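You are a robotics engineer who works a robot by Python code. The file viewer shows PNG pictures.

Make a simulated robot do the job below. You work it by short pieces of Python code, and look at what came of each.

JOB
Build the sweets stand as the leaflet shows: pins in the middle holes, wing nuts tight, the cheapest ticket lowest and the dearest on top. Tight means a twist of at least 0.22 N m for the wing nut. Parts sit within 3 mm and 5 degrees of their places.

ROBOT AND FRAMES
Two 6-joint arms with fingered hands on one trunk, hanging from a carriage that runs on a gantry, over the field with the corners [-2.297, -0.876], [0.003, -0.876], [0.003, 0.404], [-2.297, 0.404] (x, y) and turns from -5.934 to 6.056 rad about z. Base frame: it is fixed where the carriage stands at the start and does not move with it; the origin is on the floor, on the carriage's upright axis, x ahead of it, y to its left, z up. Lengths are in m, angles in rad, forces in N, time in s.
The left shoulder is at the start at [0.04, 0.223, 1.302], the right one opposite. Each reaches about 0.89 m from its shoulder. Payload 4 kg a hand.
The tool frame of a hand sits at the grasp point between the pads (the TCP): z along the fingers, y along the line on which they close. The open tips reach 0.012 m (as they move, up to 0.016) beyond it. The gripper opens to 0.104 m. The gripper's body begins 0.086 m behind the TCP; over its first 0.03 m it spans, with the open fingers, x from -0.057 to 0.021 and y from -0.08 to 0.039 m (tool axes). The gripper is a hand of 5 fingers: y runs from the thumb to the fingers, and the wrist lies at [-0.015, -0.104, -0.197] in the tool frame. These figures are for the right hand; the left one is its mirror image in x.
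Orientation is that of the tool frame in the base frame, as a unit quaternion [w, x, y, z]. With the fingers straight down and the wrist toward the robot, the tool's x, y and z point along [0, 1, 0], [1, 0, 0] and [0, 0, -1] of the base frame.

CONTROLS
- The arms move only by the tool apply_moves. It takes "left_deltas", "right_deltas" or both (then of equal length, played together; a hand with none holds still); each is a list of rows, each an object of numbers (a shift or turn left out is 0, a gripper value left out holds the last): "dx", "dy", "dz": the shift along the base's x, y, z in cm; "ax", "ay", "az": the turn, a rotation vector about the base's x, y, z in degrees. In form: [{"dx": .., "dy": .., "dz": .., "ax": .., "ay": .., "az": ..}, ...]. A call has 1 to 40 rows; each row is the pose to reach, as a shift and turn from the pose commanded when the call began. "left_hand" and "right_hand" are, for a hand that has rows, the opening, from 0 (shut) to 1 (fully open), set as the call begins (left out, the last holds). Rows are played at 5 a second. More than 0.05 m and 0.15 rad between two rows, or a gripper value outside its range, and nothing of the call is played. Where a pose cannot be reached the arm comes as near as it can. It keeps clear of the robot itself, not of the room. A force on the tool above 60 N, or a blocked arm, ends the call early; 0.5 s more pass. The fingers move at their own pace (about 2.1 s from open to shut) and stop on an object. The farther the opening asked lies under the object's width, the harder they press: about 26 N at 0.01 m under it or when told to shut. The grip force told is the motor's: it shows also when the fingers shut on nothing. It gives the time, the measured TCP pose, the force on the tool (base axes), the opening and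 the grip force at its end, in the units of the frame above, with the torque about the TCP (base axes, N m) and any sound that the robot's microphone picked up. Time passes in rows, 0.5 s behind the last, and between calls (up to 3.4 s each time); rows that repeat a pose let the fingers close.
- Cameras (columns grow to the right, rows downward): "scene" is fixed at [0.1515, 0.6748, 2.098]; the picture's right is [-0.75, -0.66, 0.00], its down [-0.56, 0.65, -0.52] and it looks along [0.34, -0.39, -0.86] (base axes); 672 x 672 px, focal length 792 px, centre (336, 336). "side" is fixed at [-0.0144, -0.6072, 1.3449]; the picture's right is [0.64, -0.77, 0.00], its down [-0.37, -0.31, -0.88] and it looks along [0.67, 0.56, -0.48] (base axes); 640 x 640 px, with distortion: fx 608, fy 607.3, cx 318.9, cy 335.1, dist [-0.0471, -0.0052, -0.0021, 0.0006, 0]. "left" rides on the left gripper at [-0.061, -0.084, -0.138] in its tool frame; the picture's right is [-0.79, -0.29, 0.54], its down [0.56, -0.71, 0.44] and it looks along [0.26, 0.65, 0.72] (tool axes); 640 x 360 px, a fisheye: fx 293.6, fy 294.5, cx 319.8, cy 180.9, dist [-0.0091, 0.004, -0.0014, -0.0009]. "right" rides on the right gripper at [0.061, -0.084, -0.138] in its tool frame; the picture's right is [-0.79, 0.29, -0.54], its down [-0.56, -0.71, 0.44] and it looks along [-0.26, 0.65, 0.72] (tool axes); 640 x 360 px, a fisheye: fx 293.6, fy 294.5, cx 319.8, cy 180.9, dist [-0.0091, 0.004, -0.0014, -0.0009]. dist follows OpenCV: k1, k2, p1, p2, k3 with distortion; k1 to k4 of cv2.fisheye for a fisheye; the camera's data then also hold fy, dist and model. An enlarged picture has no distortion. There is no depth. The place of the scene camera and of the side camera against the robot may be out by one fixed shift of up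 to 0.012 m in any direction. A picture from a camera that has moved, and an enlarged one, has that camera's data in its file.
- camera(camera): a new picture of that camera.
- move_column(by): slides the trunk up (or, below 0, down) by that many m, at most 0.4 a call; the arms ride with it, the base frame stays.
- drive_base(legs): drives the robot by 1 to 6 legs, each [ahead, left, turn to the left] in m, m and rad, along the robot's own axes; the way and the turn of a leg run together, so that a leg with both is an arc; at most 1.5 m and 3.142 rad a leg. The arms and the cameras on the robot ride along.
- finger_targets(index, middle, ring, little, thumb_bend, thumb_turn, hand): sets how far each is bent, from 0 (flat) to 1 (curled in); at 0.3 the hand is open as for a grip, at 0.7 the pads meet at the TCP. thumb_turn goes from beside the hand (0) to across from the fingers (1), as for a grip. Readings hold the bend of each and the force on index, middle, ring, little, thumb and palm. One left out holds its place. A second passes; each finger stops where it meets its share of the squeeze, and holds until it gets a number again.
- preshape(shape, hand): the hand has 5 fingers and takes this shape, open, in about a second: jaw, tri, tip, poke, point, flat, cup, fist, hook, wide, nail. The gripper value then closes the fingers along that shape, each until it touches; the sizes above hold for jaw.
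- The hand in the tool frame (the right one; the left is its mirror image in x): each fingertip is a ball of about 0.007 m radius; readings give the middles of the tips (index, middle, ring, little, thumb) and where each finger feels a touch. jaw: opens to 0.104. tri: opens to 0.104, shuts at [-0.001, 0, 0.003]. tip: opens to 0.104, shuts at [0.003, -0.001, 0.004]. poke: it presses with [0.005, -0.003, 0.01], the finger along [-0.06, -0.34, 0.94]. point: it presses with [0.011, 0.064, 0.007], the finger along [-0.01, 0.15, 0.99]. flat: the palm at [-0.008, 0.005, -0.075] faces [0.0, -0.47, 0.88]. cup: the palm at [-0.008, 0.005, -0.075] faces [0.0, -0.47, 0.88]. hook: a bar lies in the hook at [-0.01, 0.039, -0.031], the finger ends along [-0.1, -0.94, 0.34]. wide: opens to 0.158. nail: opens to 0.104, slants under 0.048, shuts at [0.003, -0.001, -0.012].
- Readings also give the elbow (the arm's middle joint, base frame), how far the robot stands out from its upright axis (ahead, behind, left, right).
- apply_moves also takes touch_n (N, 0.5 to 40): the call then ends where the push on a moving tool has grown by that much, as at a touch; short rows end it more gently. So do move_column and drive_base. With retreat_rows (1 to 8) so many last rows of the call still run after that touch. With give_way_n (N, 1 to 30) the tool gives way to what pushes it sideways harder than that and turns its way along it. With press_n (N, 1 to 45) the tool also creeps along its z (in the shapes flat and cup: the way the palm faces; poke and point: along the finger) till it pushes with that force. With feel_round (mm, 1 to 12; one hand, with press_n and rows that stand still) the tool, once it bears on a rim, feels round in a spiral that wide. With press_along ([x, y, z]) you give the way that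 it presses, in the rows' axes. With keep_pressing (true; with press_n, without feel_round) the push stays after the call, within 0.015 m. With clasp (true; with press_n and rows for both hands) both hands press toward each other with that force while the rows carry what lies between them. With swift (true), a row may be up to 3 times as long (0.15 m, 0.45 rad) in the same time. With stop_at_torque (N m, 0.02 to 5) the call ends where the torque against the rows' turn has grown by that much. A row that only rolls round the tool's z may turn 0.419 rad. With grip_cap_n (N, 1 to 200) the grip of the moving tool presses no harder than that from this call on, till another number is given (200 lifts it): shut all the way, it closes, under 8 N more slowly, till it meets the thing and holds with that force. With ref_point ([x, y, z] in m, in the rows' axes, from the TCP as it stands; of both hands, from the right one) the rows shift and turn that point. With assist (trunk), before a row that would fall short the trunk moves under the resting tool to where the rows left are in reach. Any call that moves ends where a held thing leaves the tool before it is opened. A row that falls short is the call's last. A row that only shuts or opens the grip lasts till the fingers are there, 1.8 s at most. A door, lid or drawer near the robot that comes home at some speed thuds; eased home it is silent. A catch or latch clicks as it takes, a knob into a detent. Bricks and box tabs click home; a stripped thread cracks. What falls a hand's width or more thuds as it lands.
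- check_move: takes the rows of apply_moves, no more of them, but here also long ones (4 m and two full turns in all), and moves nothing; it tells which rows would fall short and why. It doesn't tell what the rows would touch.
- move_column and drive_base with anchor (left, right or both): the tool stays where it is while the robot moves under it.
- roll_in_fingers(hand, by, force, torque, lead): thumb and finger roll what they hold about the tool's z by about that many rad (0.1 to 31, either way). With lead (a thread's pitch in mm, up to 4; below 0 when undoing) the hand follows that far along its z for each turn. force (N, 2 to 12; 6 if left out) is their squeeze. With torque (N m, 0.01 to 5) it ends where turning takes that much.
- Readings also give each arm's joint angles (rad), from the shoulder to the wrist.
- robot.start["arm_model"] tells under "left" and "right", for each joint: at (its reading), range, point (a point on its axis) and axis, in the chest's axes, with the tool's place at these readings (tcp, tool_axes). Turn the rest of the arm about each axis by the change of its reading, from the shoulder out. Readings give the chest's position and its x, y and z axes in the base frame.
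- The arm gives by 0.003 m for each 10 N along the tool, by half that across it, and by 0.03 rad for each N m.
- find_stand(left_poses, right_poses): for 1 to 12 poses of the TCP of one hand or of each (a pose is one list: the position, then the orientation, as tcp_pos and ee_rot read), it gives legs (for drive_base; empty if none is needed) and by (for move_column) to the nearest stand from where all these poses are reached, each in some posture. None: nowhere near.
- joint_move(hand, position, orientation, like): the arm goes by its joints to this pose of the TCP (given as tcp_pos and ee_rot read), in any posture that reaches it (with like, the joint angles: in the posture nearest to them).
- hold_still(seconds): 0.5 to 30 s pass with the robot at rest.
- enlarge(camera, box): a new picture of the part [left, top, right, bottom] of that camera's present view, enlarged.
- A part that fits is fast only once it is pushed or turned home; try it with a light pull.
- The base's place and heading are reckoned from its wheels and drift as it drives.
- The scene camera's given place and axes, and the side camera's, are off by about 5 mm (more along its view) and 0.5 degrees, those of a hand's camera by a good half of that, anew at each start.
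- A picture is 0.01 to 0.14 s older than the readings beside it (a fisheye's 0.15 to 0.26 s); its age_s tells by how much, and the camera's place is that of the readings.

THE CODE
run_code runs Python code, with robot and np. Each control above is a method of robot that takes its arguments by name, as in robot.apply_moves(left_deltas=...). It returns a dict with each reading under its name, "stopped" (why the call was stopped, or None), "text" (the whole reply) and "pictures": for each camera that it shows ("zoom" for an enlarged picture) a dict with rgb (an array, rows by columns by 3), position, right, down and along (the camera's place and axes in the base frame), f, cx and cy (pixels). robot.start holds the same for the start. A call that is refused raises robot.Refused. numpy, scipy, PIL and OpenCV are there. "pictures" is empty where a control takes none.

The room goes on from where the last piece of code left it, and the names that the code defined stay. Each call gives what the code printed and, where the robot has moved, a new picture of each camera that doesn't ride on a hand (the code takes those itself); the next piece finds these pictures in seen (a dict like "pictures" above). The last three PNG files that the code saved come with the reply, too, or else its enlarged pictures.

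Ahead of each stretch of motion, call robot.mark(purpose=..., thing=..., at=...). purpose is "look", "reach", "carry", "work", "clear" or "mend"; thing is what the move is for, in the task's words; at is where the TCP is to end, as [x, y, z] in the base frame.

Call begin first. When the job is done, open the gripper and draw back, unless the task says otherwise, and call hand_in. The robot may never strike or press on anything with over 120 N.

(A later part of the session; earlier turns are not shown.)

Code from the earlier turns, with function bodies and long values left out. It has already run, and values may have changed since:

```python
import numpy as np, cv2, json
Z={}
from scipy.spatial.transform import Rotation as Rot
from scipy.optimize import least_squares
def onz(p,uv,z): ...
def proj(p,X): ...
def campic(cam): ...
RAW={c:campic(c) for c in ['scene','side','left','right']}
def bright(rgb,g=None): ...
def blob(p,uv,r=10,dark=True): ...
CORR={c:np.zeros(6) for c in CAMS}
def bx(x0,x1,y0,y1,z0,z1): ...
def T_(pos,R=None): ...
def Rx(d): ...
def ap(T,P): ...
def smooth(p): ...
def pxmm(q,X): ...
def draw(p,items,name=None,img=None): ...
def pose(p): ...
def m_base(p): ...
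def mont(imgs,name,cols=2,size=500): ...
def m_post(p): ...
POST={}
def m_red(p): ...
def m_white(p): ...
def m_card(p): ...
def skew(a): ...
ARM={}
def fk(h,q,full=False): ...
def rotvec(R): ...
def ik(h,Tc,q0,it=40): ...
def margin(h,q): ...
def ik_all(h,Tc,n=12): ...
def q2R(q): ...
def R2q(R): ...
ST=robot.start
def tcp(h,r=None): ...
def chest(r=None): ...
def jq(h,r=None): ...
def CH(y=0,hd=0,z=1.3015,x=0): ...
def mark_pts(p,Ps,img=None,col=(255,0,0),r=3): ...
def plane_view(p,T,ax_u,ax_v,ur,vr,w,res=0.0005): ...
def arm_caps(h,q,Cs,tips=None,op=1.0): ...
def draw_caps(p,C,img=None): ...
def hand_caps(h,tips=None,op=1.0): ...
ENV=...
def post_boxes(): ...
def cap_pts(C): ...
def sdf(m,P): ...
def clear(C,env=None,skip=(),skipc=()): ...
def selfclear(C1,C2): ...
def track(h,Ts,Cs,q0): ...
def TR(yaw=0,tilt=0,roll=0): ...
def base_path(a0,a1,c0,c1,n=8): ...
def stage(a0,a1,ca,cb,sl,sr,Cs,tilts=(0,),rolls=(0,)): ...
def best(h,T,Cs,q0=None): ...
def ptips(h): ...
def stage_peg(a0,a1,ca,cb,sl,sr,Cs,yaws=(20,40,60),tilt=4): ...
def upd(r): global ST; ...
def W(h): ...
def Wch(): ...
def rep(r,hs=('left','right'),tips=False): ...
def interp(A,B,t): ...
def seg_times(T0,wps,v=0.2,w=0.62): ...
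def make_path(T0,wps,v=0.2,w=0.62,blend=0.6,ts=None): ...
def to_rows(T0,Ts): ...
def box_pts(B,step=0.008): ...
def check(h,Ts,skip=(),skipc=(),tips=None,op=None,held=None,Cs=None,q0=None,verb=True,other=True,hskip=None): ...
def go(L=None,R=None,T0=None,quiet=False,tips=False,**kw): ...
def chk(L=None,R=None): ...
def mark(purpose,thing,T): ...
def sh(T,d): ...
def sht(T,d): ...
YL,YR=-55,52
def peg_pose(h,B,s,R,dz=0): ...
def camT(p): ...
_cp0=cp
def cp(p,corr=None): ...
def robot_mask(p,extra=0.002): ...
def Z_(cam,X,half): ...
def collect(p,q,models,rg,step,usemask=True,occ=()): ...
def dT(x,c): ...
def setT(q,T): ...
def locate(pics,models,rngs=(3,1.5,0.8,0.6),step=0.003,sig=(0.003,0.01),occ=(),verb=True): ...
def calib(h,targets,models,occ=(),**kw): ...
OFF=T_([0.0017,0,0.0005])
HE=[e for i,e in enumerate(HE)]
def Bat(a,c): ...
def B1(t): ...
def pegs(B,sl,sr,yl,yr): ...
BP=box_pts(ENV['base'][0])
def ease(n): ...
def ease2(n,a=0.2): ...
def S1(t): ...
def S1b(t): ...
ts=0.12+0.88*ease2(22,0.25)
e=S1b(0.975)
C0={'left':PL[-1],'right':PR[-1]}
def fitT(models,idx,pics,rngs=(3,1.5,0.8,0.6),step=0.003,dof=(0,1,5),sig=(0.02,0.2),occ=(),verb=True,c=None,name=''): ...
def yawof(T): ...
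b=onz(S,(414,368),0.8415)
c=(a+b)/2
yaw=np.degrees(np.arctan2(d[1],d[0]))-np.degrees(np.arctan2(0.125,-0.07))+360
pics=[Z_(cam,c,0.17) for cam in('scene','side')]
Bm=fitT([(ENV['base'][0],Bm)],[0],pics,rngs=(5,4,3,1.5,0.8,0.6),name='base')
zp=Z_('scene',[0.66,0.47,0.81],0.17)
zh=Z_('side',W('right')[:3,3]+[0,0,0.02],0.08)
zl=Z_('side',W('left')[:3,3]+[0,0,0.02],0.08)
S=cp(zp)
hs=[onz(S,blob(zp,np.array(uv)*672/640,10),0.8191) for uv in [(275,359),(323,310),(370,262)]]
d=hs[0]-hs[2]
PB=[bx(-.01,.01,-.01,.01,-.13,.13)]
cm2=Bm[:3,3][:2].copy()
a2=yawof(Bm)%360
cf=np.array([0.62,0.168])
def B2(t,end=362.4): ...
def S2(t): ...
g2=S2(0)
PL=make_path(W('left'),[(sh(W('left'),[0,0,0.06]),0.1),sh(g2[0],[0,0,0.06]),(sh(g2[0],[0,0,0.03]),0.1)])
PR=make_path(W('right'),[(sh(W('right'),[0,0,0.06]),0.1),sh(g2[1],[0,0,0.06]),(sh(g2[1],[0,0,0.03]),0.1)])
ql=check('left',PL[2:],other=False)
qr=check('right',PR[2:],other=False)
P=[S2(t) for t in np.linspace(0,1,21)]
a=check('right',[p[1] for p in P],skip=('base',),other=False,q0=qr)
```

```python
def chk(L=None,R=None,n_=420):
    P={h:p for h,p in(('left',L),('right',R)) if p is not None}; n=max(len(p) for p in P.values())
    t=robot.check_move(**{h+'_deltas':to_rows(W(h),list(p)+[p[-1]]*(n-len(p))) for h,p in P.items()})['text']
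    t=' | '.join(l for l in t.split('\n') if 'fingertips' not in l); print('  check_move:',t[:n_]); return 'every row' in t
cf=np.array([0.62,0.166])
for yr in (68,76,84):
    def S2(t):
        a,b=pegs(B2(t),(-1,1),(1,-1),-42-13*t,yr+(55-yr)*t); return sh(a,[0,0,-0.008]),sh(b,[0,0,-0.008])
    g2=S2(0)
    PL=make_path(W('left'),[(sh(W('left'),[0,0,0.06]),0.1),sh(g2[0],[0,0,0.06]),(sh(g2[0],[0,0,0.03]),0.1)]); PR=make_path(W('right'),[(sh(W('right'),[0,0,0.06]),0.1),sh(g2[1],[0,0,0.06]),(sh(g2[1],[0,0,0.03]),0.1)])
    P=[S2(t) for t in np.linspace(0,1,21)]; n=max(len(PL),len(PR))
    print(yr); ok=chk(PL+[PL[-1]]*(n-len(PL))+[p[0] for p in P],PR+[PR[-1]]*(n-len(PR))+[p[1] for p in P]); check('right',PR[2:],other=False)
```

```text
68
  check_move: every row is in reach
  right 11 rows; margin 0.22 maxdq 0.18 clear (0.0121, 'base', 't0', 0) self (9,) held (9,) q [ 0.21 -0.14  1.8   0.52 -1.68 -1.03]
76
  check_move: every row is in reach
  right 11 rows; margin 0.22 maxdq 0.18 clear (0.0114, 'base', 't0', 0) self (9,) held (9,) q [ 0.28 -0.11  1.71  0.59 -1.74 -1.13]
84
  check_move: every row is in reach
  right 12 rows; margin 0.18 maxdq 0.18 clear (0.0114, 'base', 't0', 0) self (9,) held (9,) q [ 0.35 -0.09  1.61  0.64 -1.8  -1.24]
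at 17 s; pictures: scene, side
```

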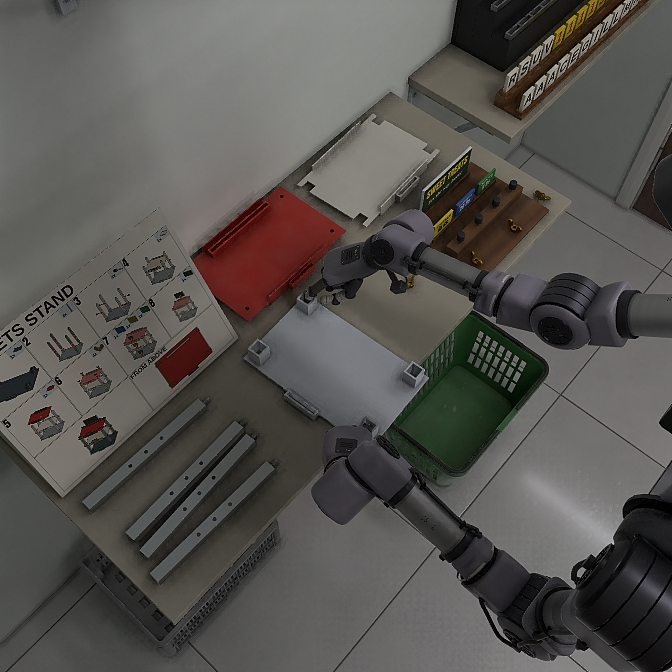

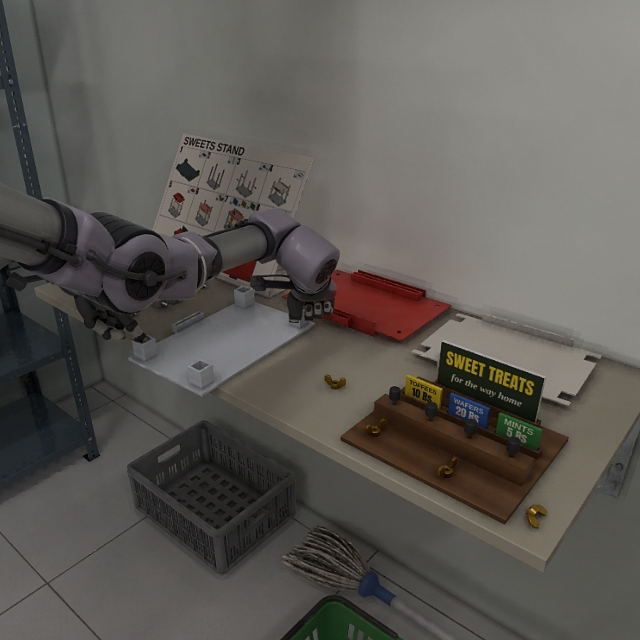

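```python
yr=74
g2=S2(0)
PL=make_path(C0['left'],[(sh(W('left'),[0,0,0.06]),0.09),sh(g2[0],[0,0,0.06]),(sh(g2[0],[0,0,0.03]),0.1)]); PR=make_path(C0['right'],[(sh(W('right'),[0,0,0.06]),0.09),sh(g2[1],[0,0,0.06]),(sh(g2[1],[0,0,0.03]),0.1)])
mark('reach','base',PL[-1])
r=go(PL,PR,T0=C0,tips=True)
ims=[]
for h,s in(('left',(-1,1)),('right',(1,-1))):
    X=ap(Bm,[s[0]*0.07,s[1]*0.125,0.035]); tip=ap(W(h),ST[h+'_fingertips'][0]); print(h,'tip',tip,'socket',X)
    pics=calib(h,[(X,0.05),(Bm[:3,3],0.13)],[ENV['base'],ENV['red']],occ=[ENV['leaflet']],rngs=(6,5,4,3,2,1.5,1,0.6),sig=(0.01,0.02))
    ims+=[draw(p,[ENV['base']]) for p in pics]
    z=Z_('scene' if h=='right' else 'side',X+[0,0,0.015],0.04); ims.append(mark_pts(z,[tip],draw(z,[ENV['base']])))
mont(ims,'z1.png',3,500)
```

```text
t 20.5 stopped: None
  left [0.6969 0.2624 0.8531] F [0.1, -0.7, 0.4] M [0.06, -0.04, 0.0] w 0.0 grip 0.0 point ff [0.1, 0.0, 0.0, 0.1, 0.0, 0.0]
   tips [[-0.011, 0.0633, -0.0003], [0.0101, -0.0068, -0.0579], [0.0259, -0.0101, -0.0632], [0.0428, -0.0104, -0.0671], [-0.0182, 0.0308, -0.0266]] bend [0.29, 1.0, 1.0, 1.0, 0.99, 0.88]
  right [ 0.4874 -0.0027  0.851 ] F [0.6, -0.1, -0.2] M [-0.01, 0.02, -0.04] w 0.0963 grip 0.1 point ff [0.1, 0.0, 0.0, 0.0, 0.1, 0.1]
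   tips [[0.0111, 0.0639, 0.0002], [-0.0099, -0.0064, -0.058], [-0.0257, -0.0085, -0.0629], [-0.0408, -0.0107, -0.0666], [0.0184, 0.0308, -0.0275]] bend [0.29, 1.0, 1.0, 1.0, 0.99, 0.87]
   left joints allow a turn about the tool's z of: [0.349, -1.745] | right joints allow a turn about the tool's z of: [0.349, -0.524]
left tip [0.7359 0.2116 0.8581] socket [0.7358 0.2105 0.8415]
  locate left d mm [-4.1   2.07  0.52] deg [ 0.49 -0.15 -0.08] n 528 med 0.30
right tip [0.4944 0.0616 0.8552] socket [0.4925 0.0591 0.8415]
  locate right d mm [1.22 1.45 3.59] deg [-0.02  0.4  -0.25] n 208 med 0.07
at 20 s; pictures: scene, side, z1.png
```

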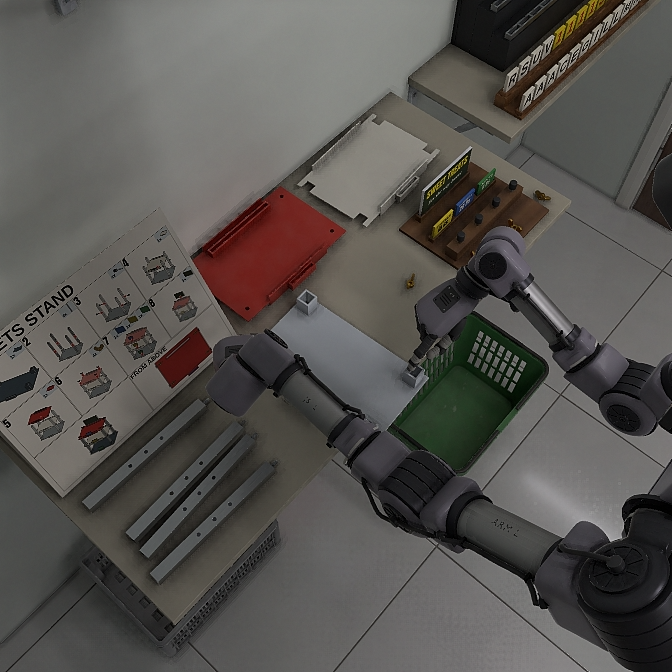

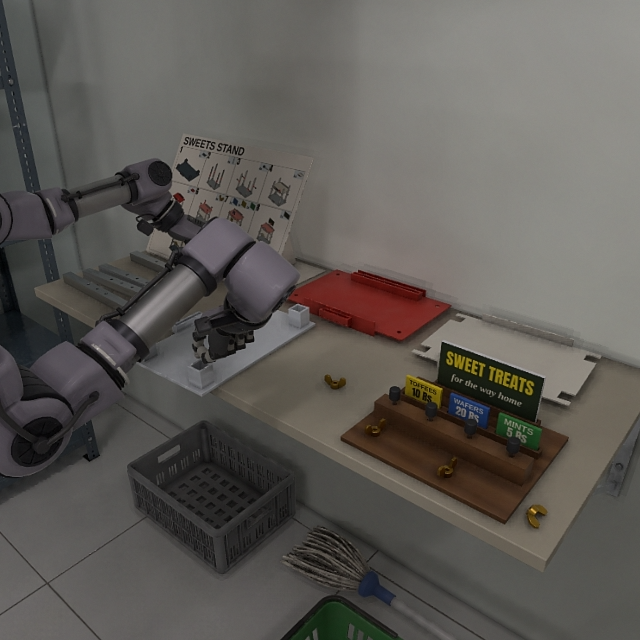

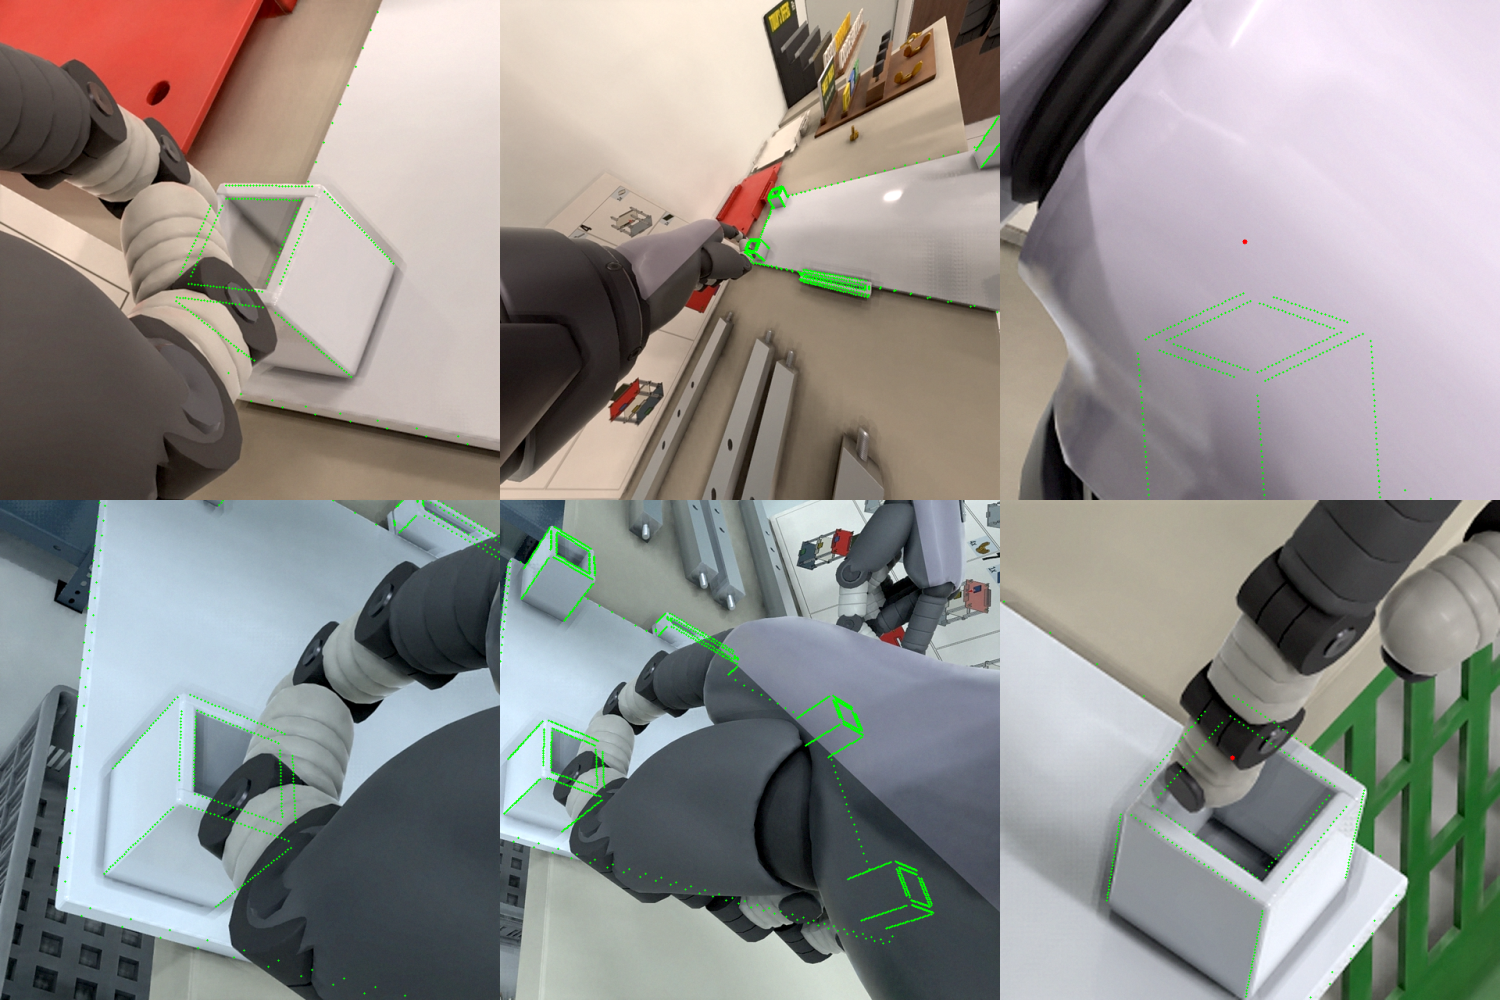

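```python
HE=HE[:-2]
PTIP={h:np.array(ST[h+'_fingertips']) for h in ARM}
eL=np.array([0.002,-0.0025,0]); eR=np.array([-0.0008,-0.0008,0])
def S2c(t): a,b=S2(t); return sh(a,eL),sh(b,eR)
g2=S2c(0)
PL=make_path(W('left'),[(g2[0],0.025)],blend=0.2); PR=make_path(W('right'),[(g2[1],0.025)],blend=0.2)
r=go(PL,PR,touch_n=6)
if r['stopped'] is None and max(np.abs(r['left_force']).max(),np.abs(r['right_force']).max())<4:
    C0={'left':PL[-1],'right':PR[-1]}
    P=[S2c(t) for t in ease2(24,0.2)]; PL=[p[0] for p in P]; PR=[p[1] for p in P]
    Bf=Bat(360,cf+[0,-0.002]); a,b=pegs(Bf,(-1,1),(1,-1),-55,55); e=(sh(a,eL+[0,0,-0.008]),sh(b,eR+[0,0,-0.008]))
    PL+=[interp(PL[-1],e[0],0.5),e[0]]; PR+=[interp(PR[-1],e[1],0.5),e[1]]
    mark('work','base',PL[-1])
    r=go(PL,PR,T0=C0,tips=True); C0={'left':PL[-1],'right':PR[-1]}
    pics=[Z_(cam,[*cf,0.82],0.17) for cam in('scene','side')]
    Bm=fitT([(ENV['base'][0],Bat(360,cf))],[0],pics,rngs=(6,5,4,3,1.5,0.8,0.6),name='base'); print(Bm[:3,3],yawof(Bm))
    mont([draw(p,[(ENV['base'][0],Bm)]) for p in pics],'z1.png',2,640)
```

```text
t 22.0 stopped: stopped in row 5 (left hand): the force on the tool changed by as much as was asked; the commanded pose now lies on the row's line, as far along as the tool got
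  left [0.697  0.2583 0.8407] F [-0.8, 0.3, -0.3] M [-0.04, -0.05, -0.03] w 0.096 grip 0.1 point ff [0.9, 0.1, 0.0, 0.0, 0.1, 0.0]
  right [ 0.4854 -0.0034  0.8406] F [0.4, -0.1, 1.2] M [0.06, -0.01, 0.03] w 0.0963 grip 0.1 point ff [0.8, 0.0, 0.1, 0.0, 0.0, 0.1]
   left_touch: [[-0.0076, 0.0689, 0.0053], -, -, -, -] | right_touch: [[0.016, 0.0692, 0.005], -, -, -, -] | left joints allow a turn about the tool's z of: [0.175, -1.745] | right joints allow a turn about the tool's z of: [0.349, -0.524] | stopped in row 5 (left hand): the force on the tool changed by as much as was asked; the commanded pose now lies on the row's line, as far along as the tool got
at 22 s; pictures: scene, side
```

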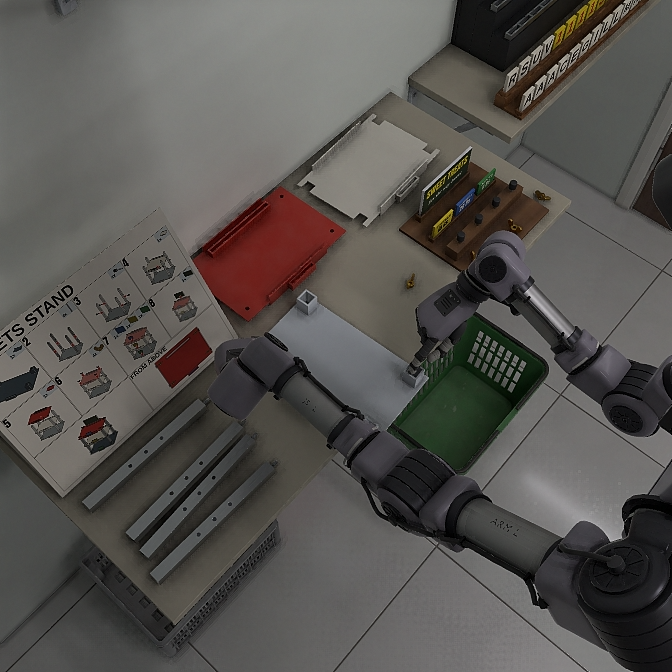

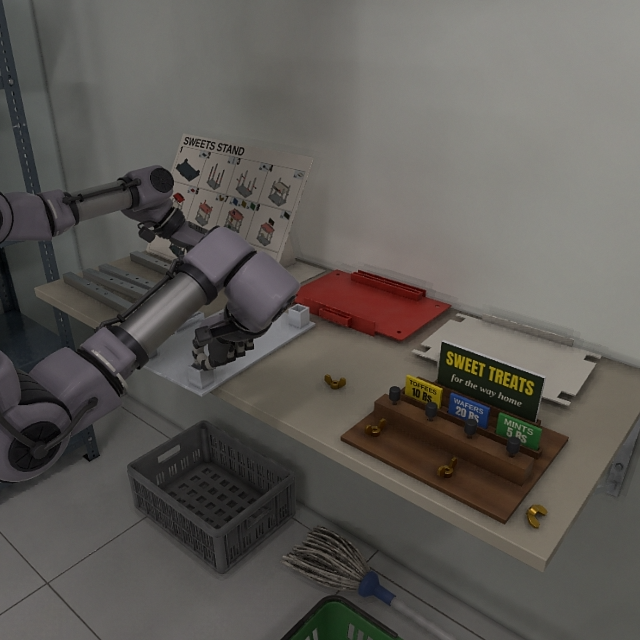

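```python
pics=[Z_('scene',ap(Bm,[0.07,-0.125,0.03]),0.05),Z_('scene',ap(Bm,[0.07,0.125,0.03]),0.05),Z_('side',ap(Bm,[0.07,-0.125,0.03]),0.05),Z_('side',ap(Bm,[0.07,0.125,0.03]),0.05),Z_('scene',Bm[:3,3],0.17)]
Bm=fitT([(ENV['base'][0],Bm)],[0],pics,rngs=(3,1.5,0.8,0.6),dof=range(6),name='base'); print(Bm[:3,3],yawof(Bm)); ENV['base']=(ENV['base'][0],Bm)
ims=[mark_pts(p,[ap(W('right'),ST['right_fingertips'][0])],draw(p,[ENV['base']])) for p in pics[:4]]
for h,s in(('left',(-1,1)),('right',(1,-1))):
    X=ap(Bm,[s[0]*0.07,s[1]*0.125,0.035]); tip=ap(W(h),ST[h+'_fingertips'][0]); print(h,'tip',tip,'socket',X,ST[h+'_fingertips'][0])
    pics=calib(h,[(X,0.05),(ap(Bm,[-0.07,-0.125,0.03]),0.05),(ap(Bm,[0.07,0.125,0.03]),0.05),(ap(Bm,[-0.1,0,0.01]),0.05)][:4 if h=='left' else 2],[ENV['base'],ENV['red']],occ=[ENV['leaflet']],rngs=(6,5,4,3,2,1.5,1,0.6),sig=(0.01,0.02))
    ims.append(draw(pics[0],[ENV['base']]))
mont(ims,'z1.png',3,600)
```

```text
fit base d mm [ 0.12 -0.17 -0.64] deg [ 0.41 -0.69  0.39] n [52, 82, 75, 16, 161] med 0.10 in 0.95
[0.6143 0.1346 0.8059] -86.98610287053828
left tip [0.7365 0.2079 0.846 ] socket [0.735  0.2108 0.8429] [-0.011, 0.0633, -0.0003]
  locate left d mm [-3.24  2.28 -0.86] deg [ 0.14 -0.42 -0.01] n 722 med 0.21
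right tip [0.4926 0.0609 0.845 ] socket [0.4927 0.0579 0.8388] [0.0111, 0.0639, 0.0002]
  locate right d mm [ 1.82 -0.09 -1.59] deg [ 0.54 -0.3   0.11] n 197 med 0.07
at 22 s; pictures: z1.png
```

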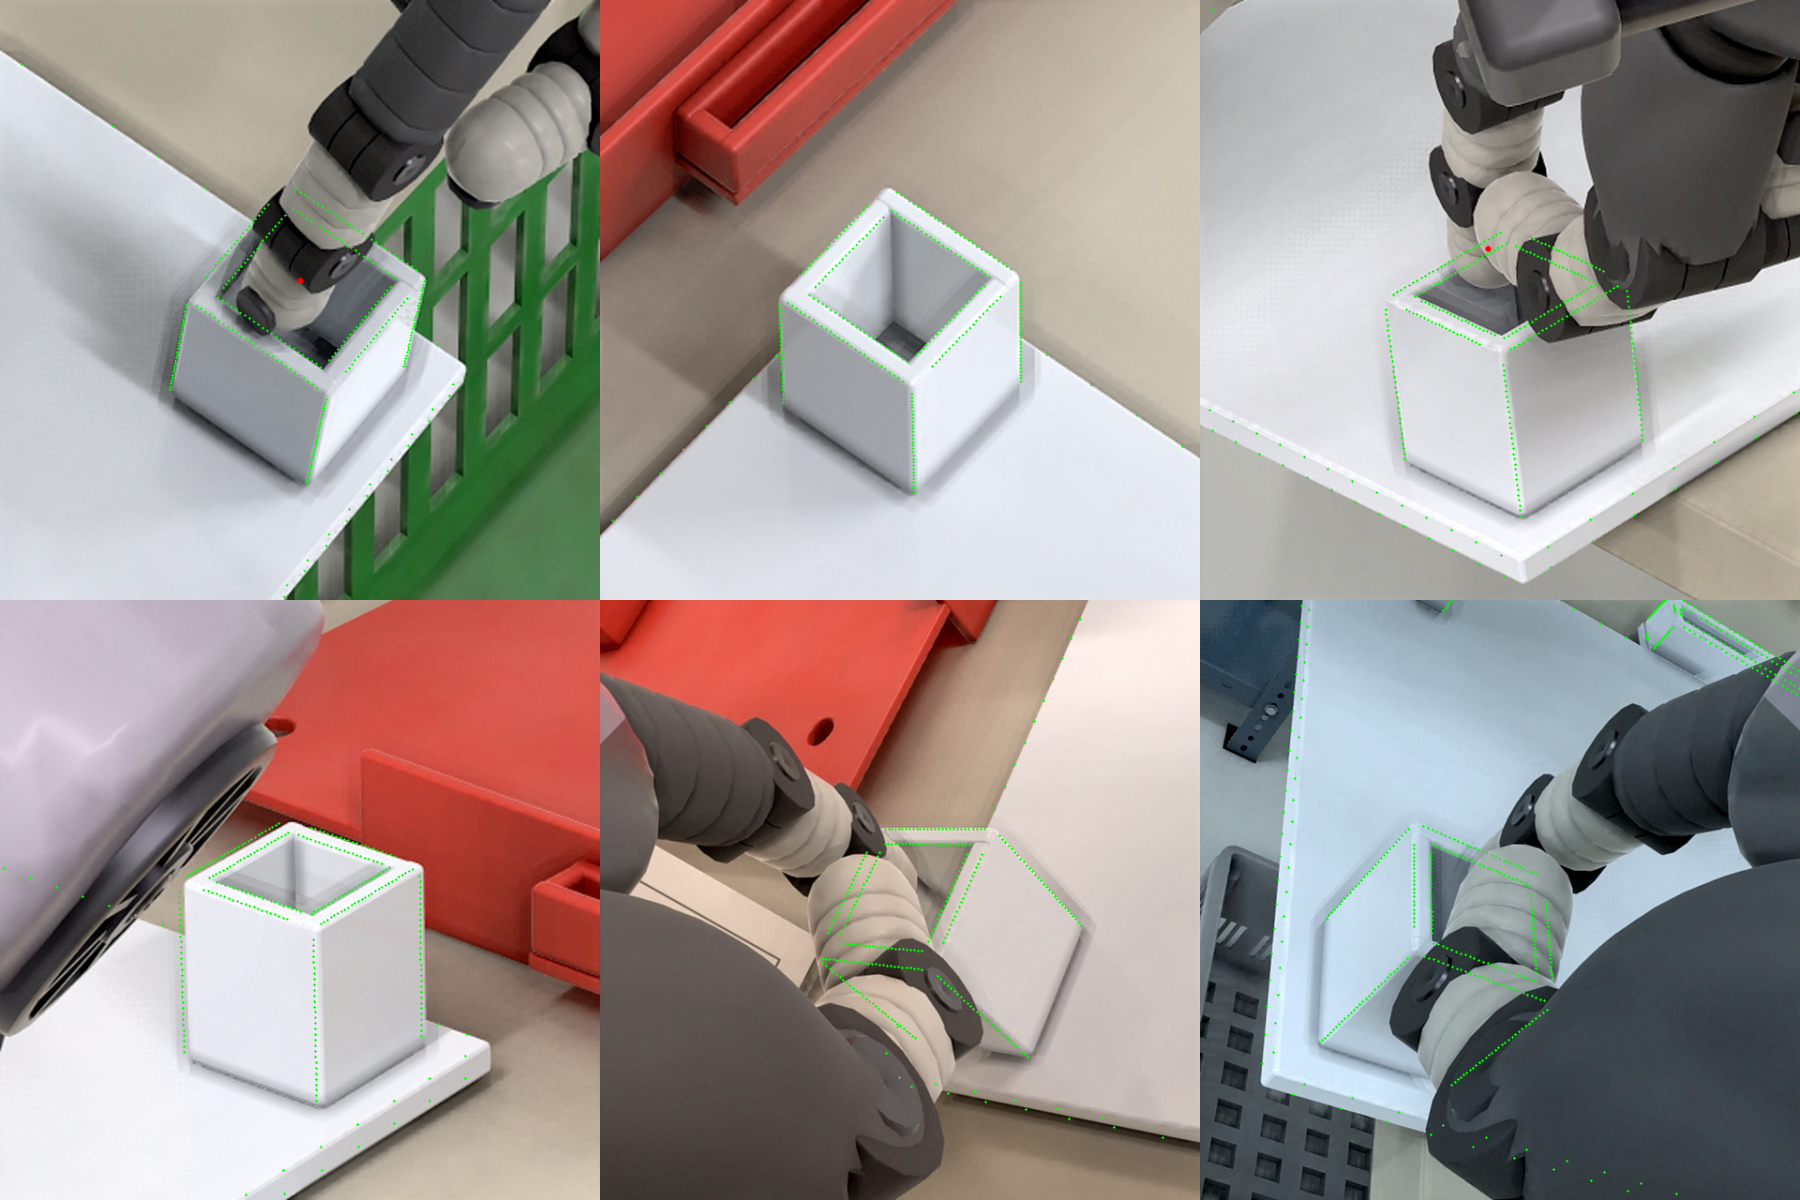

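```python
CORR0={k:v.copy() for k,v in CORR.items()}
HE=[(h,camT(RAW[h]),camT(_cp0(RAW[h],CORR0)),0,tcp(h,robot.start)) for h in ARM]+HE
def X6(x): return T_(x[:3],Rot.from_rotvec(x[3:]).as_matrix())
OFFS={}
def handeye(verb=True,apply=True):
    global OFF
    stands=sorted({e[3] for e in HE}); c=np.array([0.6,0,0.9])
    def offs(x): 
        o={}; cum=np.zeros(3)
        for i,s in enumerate(stands):
            if s: cum=cum+x[18+3*i:21+3*i]
            o[s]=dT(x[12:18]+np.array([cum[0],cum[1],0,0,0,cum[2]]),c)
        return o
    def f(x,v=False):
        O=offs(x); r=[]
        for h,Trep,Ttrue,s,_ in HE:
            T=O[s]@Trep@X6(x[:6] if h=='left' else x[6:12]); e=np.r_[(T[:3,3]-Ttrue[:3,3])/0.0007,rotvec(T[:3,:3]@Ttrue[:3,:3].T)/0.002]; r+=list(e)
            if v: print('   ',h,s,np.round(e[:3]*0.7,1),np.round(np.degrees(e[3:]*0.002),2))
        r+=list(x[:12]/np.array([.003,.003,.004,.005,.005,.005]*2)); r+=list(x[12:18]/np.array([.005,.005,.005,.002,.002,.005]))
        r+=list(x[18:]/np.array([.003,.003,.003]*len(stands))); return np.array(r)
    s=least_squares(f,np.zeros(18+3*len(stands)),loss='soft_l1',f_scale=1.5,x_scale=0.001); x=s.x; f(x,verb); O=offs(x)
    print('  mounts L',np.round(x[:3]*1000,1),np.round(np.degrees(x[3:6]),2),'R',np.round(x[6:9]*1000,1),np.round(np.degrees(x[9:12]),2))
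    for k in stands[-3:]: print('  stand',k,'off at centre',np.round((ap(O[k],c)-c)*1000,1),np.round(np.degrees(rotvec(O[k][:3,:3])),2))
    if apply:
        CORR['left']=x[:6].copy(); CORR['right']=x[6:12].copy(); OFFS.update(O); OFF=O[max(stands)]
for p in list(Z.values())+list(RAW.values()):
    if p['cam'] in ARM and 'Tw' not in p: p['Tw']=camT(_cp0(p,CORR0))
handeye()
for h,s in(('left',(-1,1)),('right',(1,-1))):
    X=ap(Bm,[s[0]*0.07,s[1]*0.125,0.035]); print(h,'tip',ap(W(h),ST[h+'_fingertips'][0]),'socket',X,'touch',ST[h+'_touch'], ap(W(h),[[-0.0076,0.0689,0.0053],[0.016,0.0692,0.005]][h=='right'])-X)
```

```text
left 0 [-0.1 -0.2  0.3] [ 0.11  0.   -0.02]
    right 0 [0.1 0.2 0.2] [-0.01 -0.12  0.01]
    left 1 [-1.4 -0.1 -0.5] [ 0.09 -0.   -0.  ]
    right 1 [-0.7  0.3 -0.6] [-0.07  0.02 -0.01]
    right 1 [ 0.5 -0.2 -0.6] [ 0.15 -0.04  0.1 ]
    left 1 [0.6 0.3 0.5] [-0.08 -0.07  0.04]
    left 1 [-0.5 -1.1 -0.5] [-0.03  0.06 -0.06]
    left 1 [1.2 0.1 0.3] [-0.01  0.42  0.01]
    right 1 [0.  0.5 1.6] [-0.35  0.13 -0.09]
  mounts L [ 0.6 -0.4 -2.6] [ 0.01 -0.11 -0.11] R [ 1.   1.8 -2.4] [-0.17  0.1  -0.14]
  stand 0 off at centre [ 1.9  2.2 -1.2] [ 0.11 -0.02 -0.07]
  stand 1 off at centre [ 2.5  2.3 -1.2] [ 0.11 -0.02 -0.05]
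left tip [0.7375 0.2101 0.8448] socket [0.735  0.2108 0.8429] touch [[-0.0076, 0.0689, 0.0053], None, None, None, None] [ 0.0092 -0.0022 -0.0032]
right tip [0.4935 0.0634 0.8434] socket [0.4927 0.0579 0.8388] touch [[0.016, 0.0692, 0.005], None, None, None, None] [-0.0024  0.0123  0.0002]
at 22 s; pictures: none, as the robot has not moved
```

```python
TIP={'left':np.array([-0.011,0.0645,0.]),'right':np.array([0.011,0.0645,0.])}
def peg2(h,B,s,yaw,tilt=0,depth=0.016,d=(0,0,0)):
    R=TR(yaw,tilt); X=ap(B,[s[0]*0.07,s[1]*0.125,0.035-depth])+np.array(d); return T_(X-R@TIP[h],R)
sL,sR=(-1,1),(1,-1)
PL=make_path(W('left'),[(peg2('left',Bm,sL,-42,3,-0.003),0.02),(peg2('left',Bm,sL,-42,0),0.025)],blend=0.2); PR=make_path(W('right'),[(peg2('right',Bm,sR,74,3,-0.005),0.02),(peg2('right',Bm,sR,74,-3),0.025)],blend=0.2)
chk(PL,PR); check('right',PR,skip=('base',))
mark('reach','base',PL[-1])
r=go(PL,PR,touch_n=7,tips=True); C0={'left':PL[-1],'right':PR[-1]}
```

```text
check_move: every row is in reach
  right 6 rows; margin 0.23 maxdq 0.05 clear (0.0187, 'table', 't0', 5) self (0.2419, 'f0', 'cam', 0) held (9,) q [ 0.27 -0.17  1.65  0.4  -1.72 -1.16]
t 23.7 stopped: None
  left [0.6956 0.2629 0.8282] F [-0.2, 0.5, -0.2] M [0.06, 0.02, 0.01] w 0.096 grip 0.0 point ff [0.1, 0.0, 0.1, 0.0, 0.0, 0.0]
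   tips [[-0.011, 0.0633, -0.0003], [0.0101, -0.0068, -0.0579], [0.0259, -0.0101, -0.0632], [0.0428, -0.0104, -0.0671], [-0.0182, 0.0308, -0.0266]] bend [0.29, 1.0, 1.0, 1.0, 0.99, 0.88]
  right [ 0.4863 -0.0069  0.826 ] F [0.0, 0.9, 1.2] M [0.01, 0.04, 0.03] w 0.0963 grip 0.0 point ff [0.2, 0.1, 0.0, 0.0, 0.0, 0.1]
   tips [[0.0112, 0.0615, 0.0002], [-0.0099, -0.0064, -0.058], [-0.0257, -0.0085, -0.0629], [-0.0408, -0.0107, -0.0666], [0.0184, 0.0308, -0.0275]] bend [0.29, 1.0, 1.0, 1.0, 0.99, 0.87]
   right_touch: [[0.009, 0.0526, -0.0154], -, -, -, -] | left joints allow a turn about the tool's z of: [0.175, -1.571] | right joints allow a turn about the tool's z of: [0.175, -0.524]
at 24 s; pictures: scene, side
```

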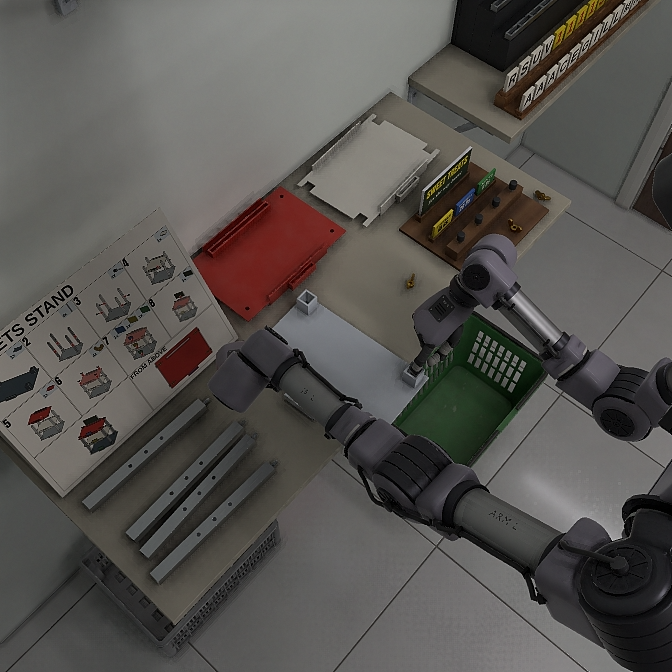

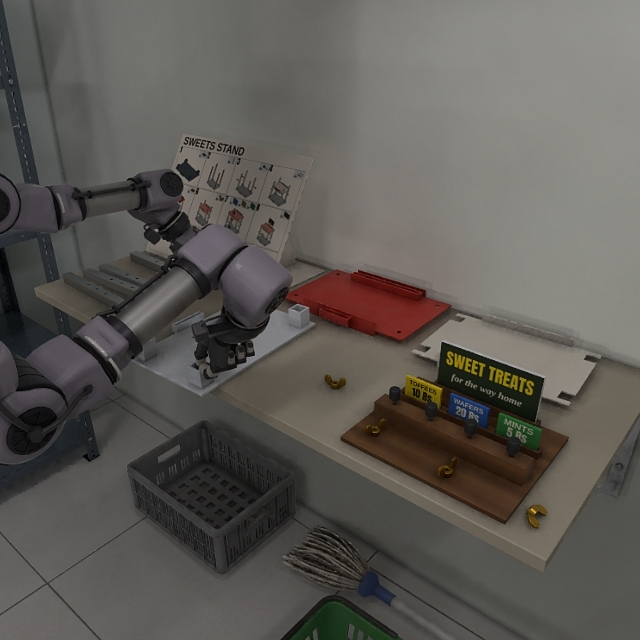

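```python
cm2=Bm[:3,3][:2].copy(); a2=yawof(Bm)%360
def S3(t,sq,up,end=362.4):
    B=B2(t,end); dg=ap(B,[-0.07,0.125,0])-ap(B,[0.07,-0.125,0]); dg/=np.linalg.norm(dg)
    return peg2('left',B,sL,-42-13*t,0+3*t,0.016,-dg*sq),peg2('right',B,sR,74-19*t,-3+6*t,0.017,dg*sq+[0,0,up])
P=[S3(t,sq,up) for t,sq,up in [(0,0.003,0),(0.005,0.006,0),(0.012,0.008,0.001),(0.022,0.008,0.004),(0.035,0.008,0.007),(0.06,0.008,0.008),(0.09,0.008,0.008),(0.12,0.008,0.008)]]
PL=[p[0] for p in P]; PR=[p[1] for p in P]; chk(PL,PR)
mark('work','base',S3(1,0,0)[0])
r=go(PL,PR,T0=C0,touch_n=22,tips=True); C0={'left':PL[-1],'right':PR[-1]}
Bg=B2(0.09); pics=[Z_('scene',ap(Bg,[0.07,-0.125,0.03]),0.05),Z_('scene',ap(Bg,[0.07,0.125,0.03]),0.05),Z_('side',ap(Bg,[0.07,-0.125,0.03]),0.05),Z_('side',ap(Bg,[0.07,0.125,0.03]),0.05),Z_('scene',Bg[:3,3],0.17)]
Bg=fitT([(ENV['base'][0],Bg)],[0],pics,rngs=(8,6,5,4,3,1.5,0.8,0.6),dof=range(6),name='base'); print(Bg[:3,3],yawof(Bg)%360,[ap(Bg,[a*.07,b*.125,0]) for a,b in((1,-1),(1,1),(-1,1),(-1,-1))])
mont([draw(p,[(ENV['base'][0],Bg)]) for p in pics],'z1.png',3,500)
```

```text
check_move: every row is in reach
t 26.1 stopped: stopped in row 8 (right hand): the force on the tool changed by as much as was asked; the commanded pose now lies on the row's line, as far along as the tool got
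  left [0.6827 0.2715 0.8312] F [5.7, -3.4, -0.8] M [0.06, 0.08, 0.09] w 0.096 grip 0.0 point ff [6.9, 0.0, 0.0, 0.0, 0.0, 0.0]
   tips [[-0.0109, 0.0593, 0.0016], [0.0101, -0.0068, -0.0579], [0.0259, -0.0101, -0.0632], [0.0428, -0.0104, -0.0671], [-0.0182, 0.0308, -0.0266]] bend [0.31, 1.0, 1.0, 1.0, 0.99, 0.88]
  right [ 0.4951 -0.0181  0.8318] F [-5.5, 0.2, 0.6] M [0.07, -0.03, 0.37] w 0.0 grip 0.1 point ff [5.3, 0.0, 0.1, 0.0, 0.0, 0.1]
   tips [[0.0121, 0.064, -0.0001], [-0.0099, -0.0064, -0.058], [-0.0257, -0.0085, -0.0629], [-0.0408, -0.0107, -0.0666], [0.0184, 0.0308, -0.0275]] bend [0.28, 1.0, 1.0, 1.0, 0.99, 0.87]
   left_touch: [[-0.0112, 0.0543, -0.0058], -, -, -, -] | right_touch: [[0.0068, 0.0664, -0.004], -, -, -, -] | left joints allow a turn about the tool's z of: [0.349, -1.745] | right joints allow a turn about the tool's z of: [0.349, -0.524] | stopped in row 8 (right hand): the force on the tool changed by as much as was asked; the commanded pose now lies on the row's line, as far along as the tool got
  fit base d mm [-3.24 -0.35 -0.71] deg [ 0.4  -0.74 -3.68] n [50, 76, 59, 7, 164] med 0.09 in 0.96
[0.6111 0.1343 0.8058] 277.3848786326267 [array([0.4961, 0.0488, 0.8037]), array([0.744 , 0.0809, 0.8072]), array([0.726 , 0.2198, 0.8079]), array([0.4781, 0.1876, 0.8044])]
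at 26 s; pictures: scene, side, z1.png
```

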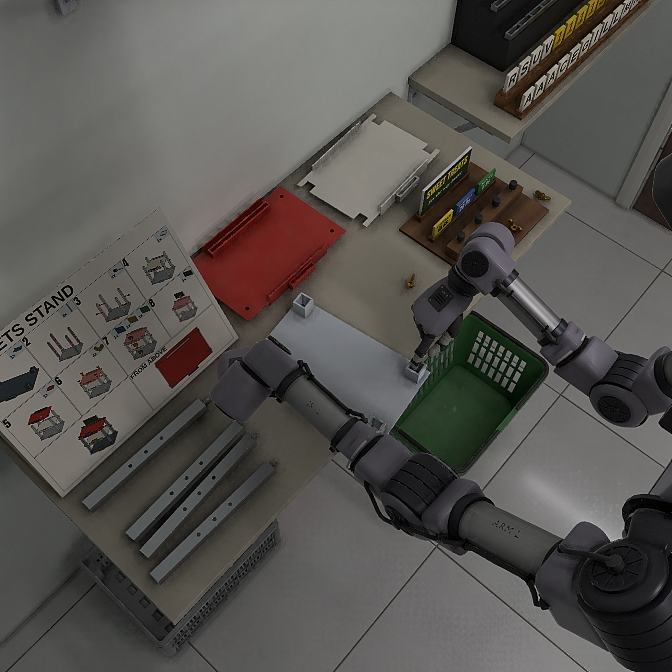

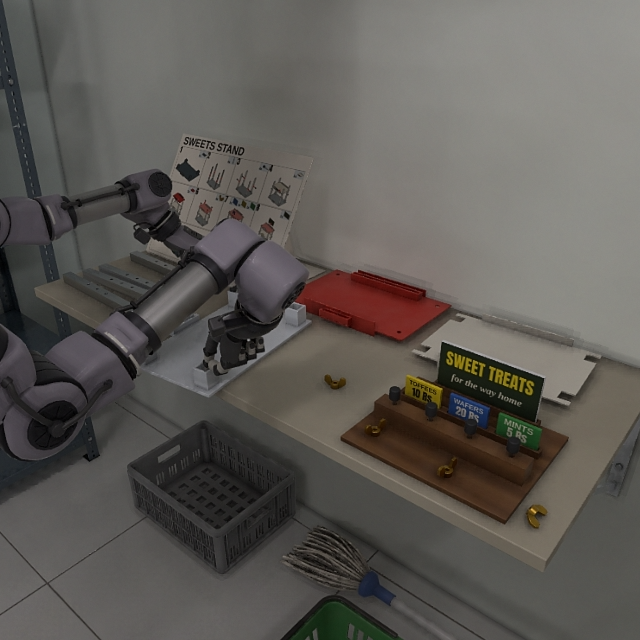

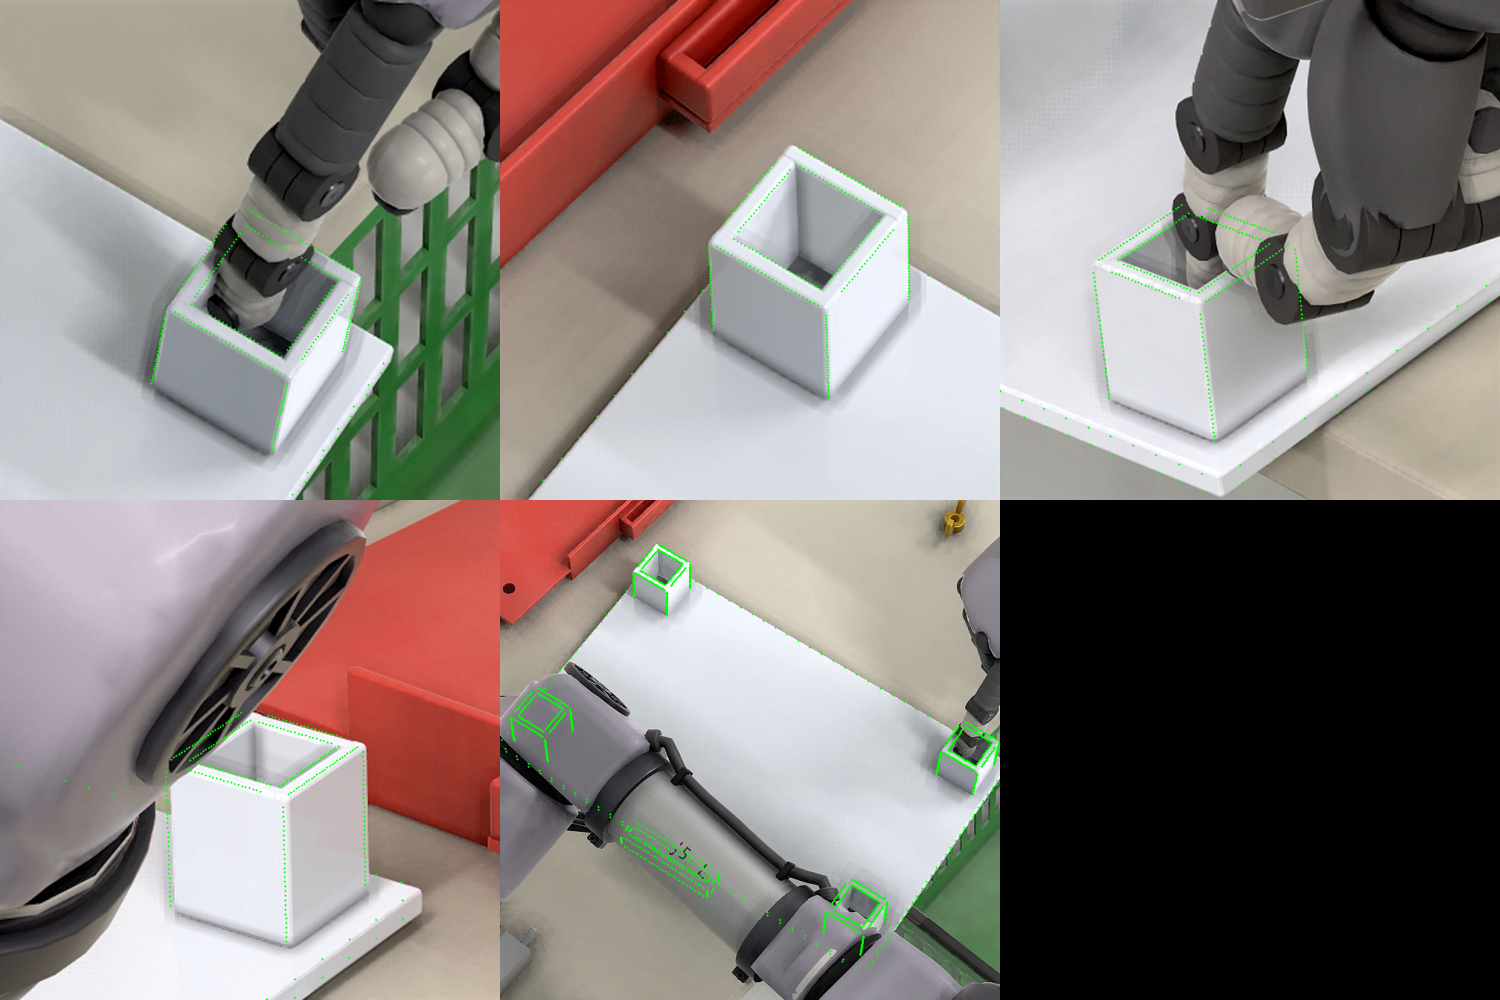

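```python
Bm=Bg; ENV['base']=(ENV['base'][0],Bm)
dg=ap(Bm,[-0.07,0.125,0])-ap(Bm,[0.07,-0.125,0]); dg[2]=0; dg/=np.linalg.norm(dg); print(dg)
L0_,R0_=W('left'),W('right'); ez=np.array([0,0,1.])
seq=[(0,-0.001,-0.003,-0.002),(0,-0.001,-0.006,-0.004),(0.004,0.002,-0.006,-0.004),(0.008,0.005,-0.006,-0.005),(0.010,0.007,-0.006,-0.005),(0.010,0.007,-0.003,-0.005),(0.010,0.007,0.0,-0.005),(0.010,0.007,0.003,-0.005)]
PL=[sh(L0_,-dg*a+ez*zl) for a,b,z,zl in seq]; PR=[sh(R0_,dg*b+ez*z) for a,b,z,zl in seq]
mark('mend','base',PR[-1])
r=go(PL,PR,touch_n=25,tips=True); C0={'left':PL[-1],'right':PR[-1]}
def fitbase(Bg,show_=True,rngs=(5,4,3,1.5,0.8,0.6),dof=range(6)):
    pics=[Z_(c,ap(Bg,[a*.07,b*.125,0.02]),0.05) for c in('scene','side') for a,b in((1,-1),(1,1),(-1,1),(-1,-1))]+[Z_('scene',Bg[:3,3],0.17)]
    Bg=fitT([(ENV['base'][0],Bg)],[0],pics,rngs=rngs,dof=dof,name='base'); print(Bg[:3,3],yawof(Bg)%360,[ap(Bg,[a*.07,b*.125,0]) for a,b in((1,-1),(1,1),(-1,1),(-1,-1))])
    if show_: mont([draw(p,[(ENV['base'][0],Bg)]) for p in pics],'z1.png',3,420)
    return Bg
Bg=fitbase(Bm)
```

```text
[0.8025 0.5967 0.    ]
t 28.2 stopped: None
  left [0.6773 0.2728 0.8291] F [14.6, 3.5, 1.2] M [-0.11, 0.13, 0.88] w 0.0 grip 0.1 point ff [15.3, 0.1, 0.0, 0.1, 0.0, 0.1]
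   tips [[-0.012, 0.0643, -0.0004], [0.0101, -0.0068, -0.0579], [0.0259, -0.0101, -0.0632], [0.0428, -0.0104, -0.0671], [-0.0182, 0.0308, -0.0266]] bend [0.27, 1.0, 1.0, 1.0, 0.99, 0.88]
  right [ 0.497  -0.0148  0.8294] F [-13.6, -2.6, -5.6] M [-0.32, 0.04, 0.83] w 0.0962 grip 0.1 point ff [13.9, 0.0, 0.1, 0.0, 0.0, 0.1]
   tips [[0.0109, 0.0594, 0.002], [-0.0099, -0.0064, -0.058], [-0.0257, -0.0085, -0.0629], [-0.0408, -0.0107, -0.0666], [0.0184, 0.0308, -0.0275]] bend [0.31, 1.0, 1.0, 1.0, 0.99, 0.87]
   left_touch: [[-0.0141, 0.0595, -0.0106], -, -, -, -] | right_touch: [[0.007, 0.0643, -0.0036], -, -, -, -] | left joints allow a turn about the tool's z of: [0.349, -1.745] | right joints allow a turn about the tool's z of: [0.175, -0.524]
  fit base d mm [-0.03  0.04  0.06] deg [-0.06  0.02 -0.01] n [44, 77, 0, 9, 61, 9, 0, 5, 159] med 0.08 in 0.98
[0.611  0.1343 0.8059] 277.37586913449013 [array([0.4961, 0.0489, 0.8039]), array([0.744 , 0.0809, 0.8072]), array([0.726 , 0.2198, 0.8078]), array([0.4781, 0.1877, 0.8045])]
at 28 s; pictures: scene, side, z1.png
```

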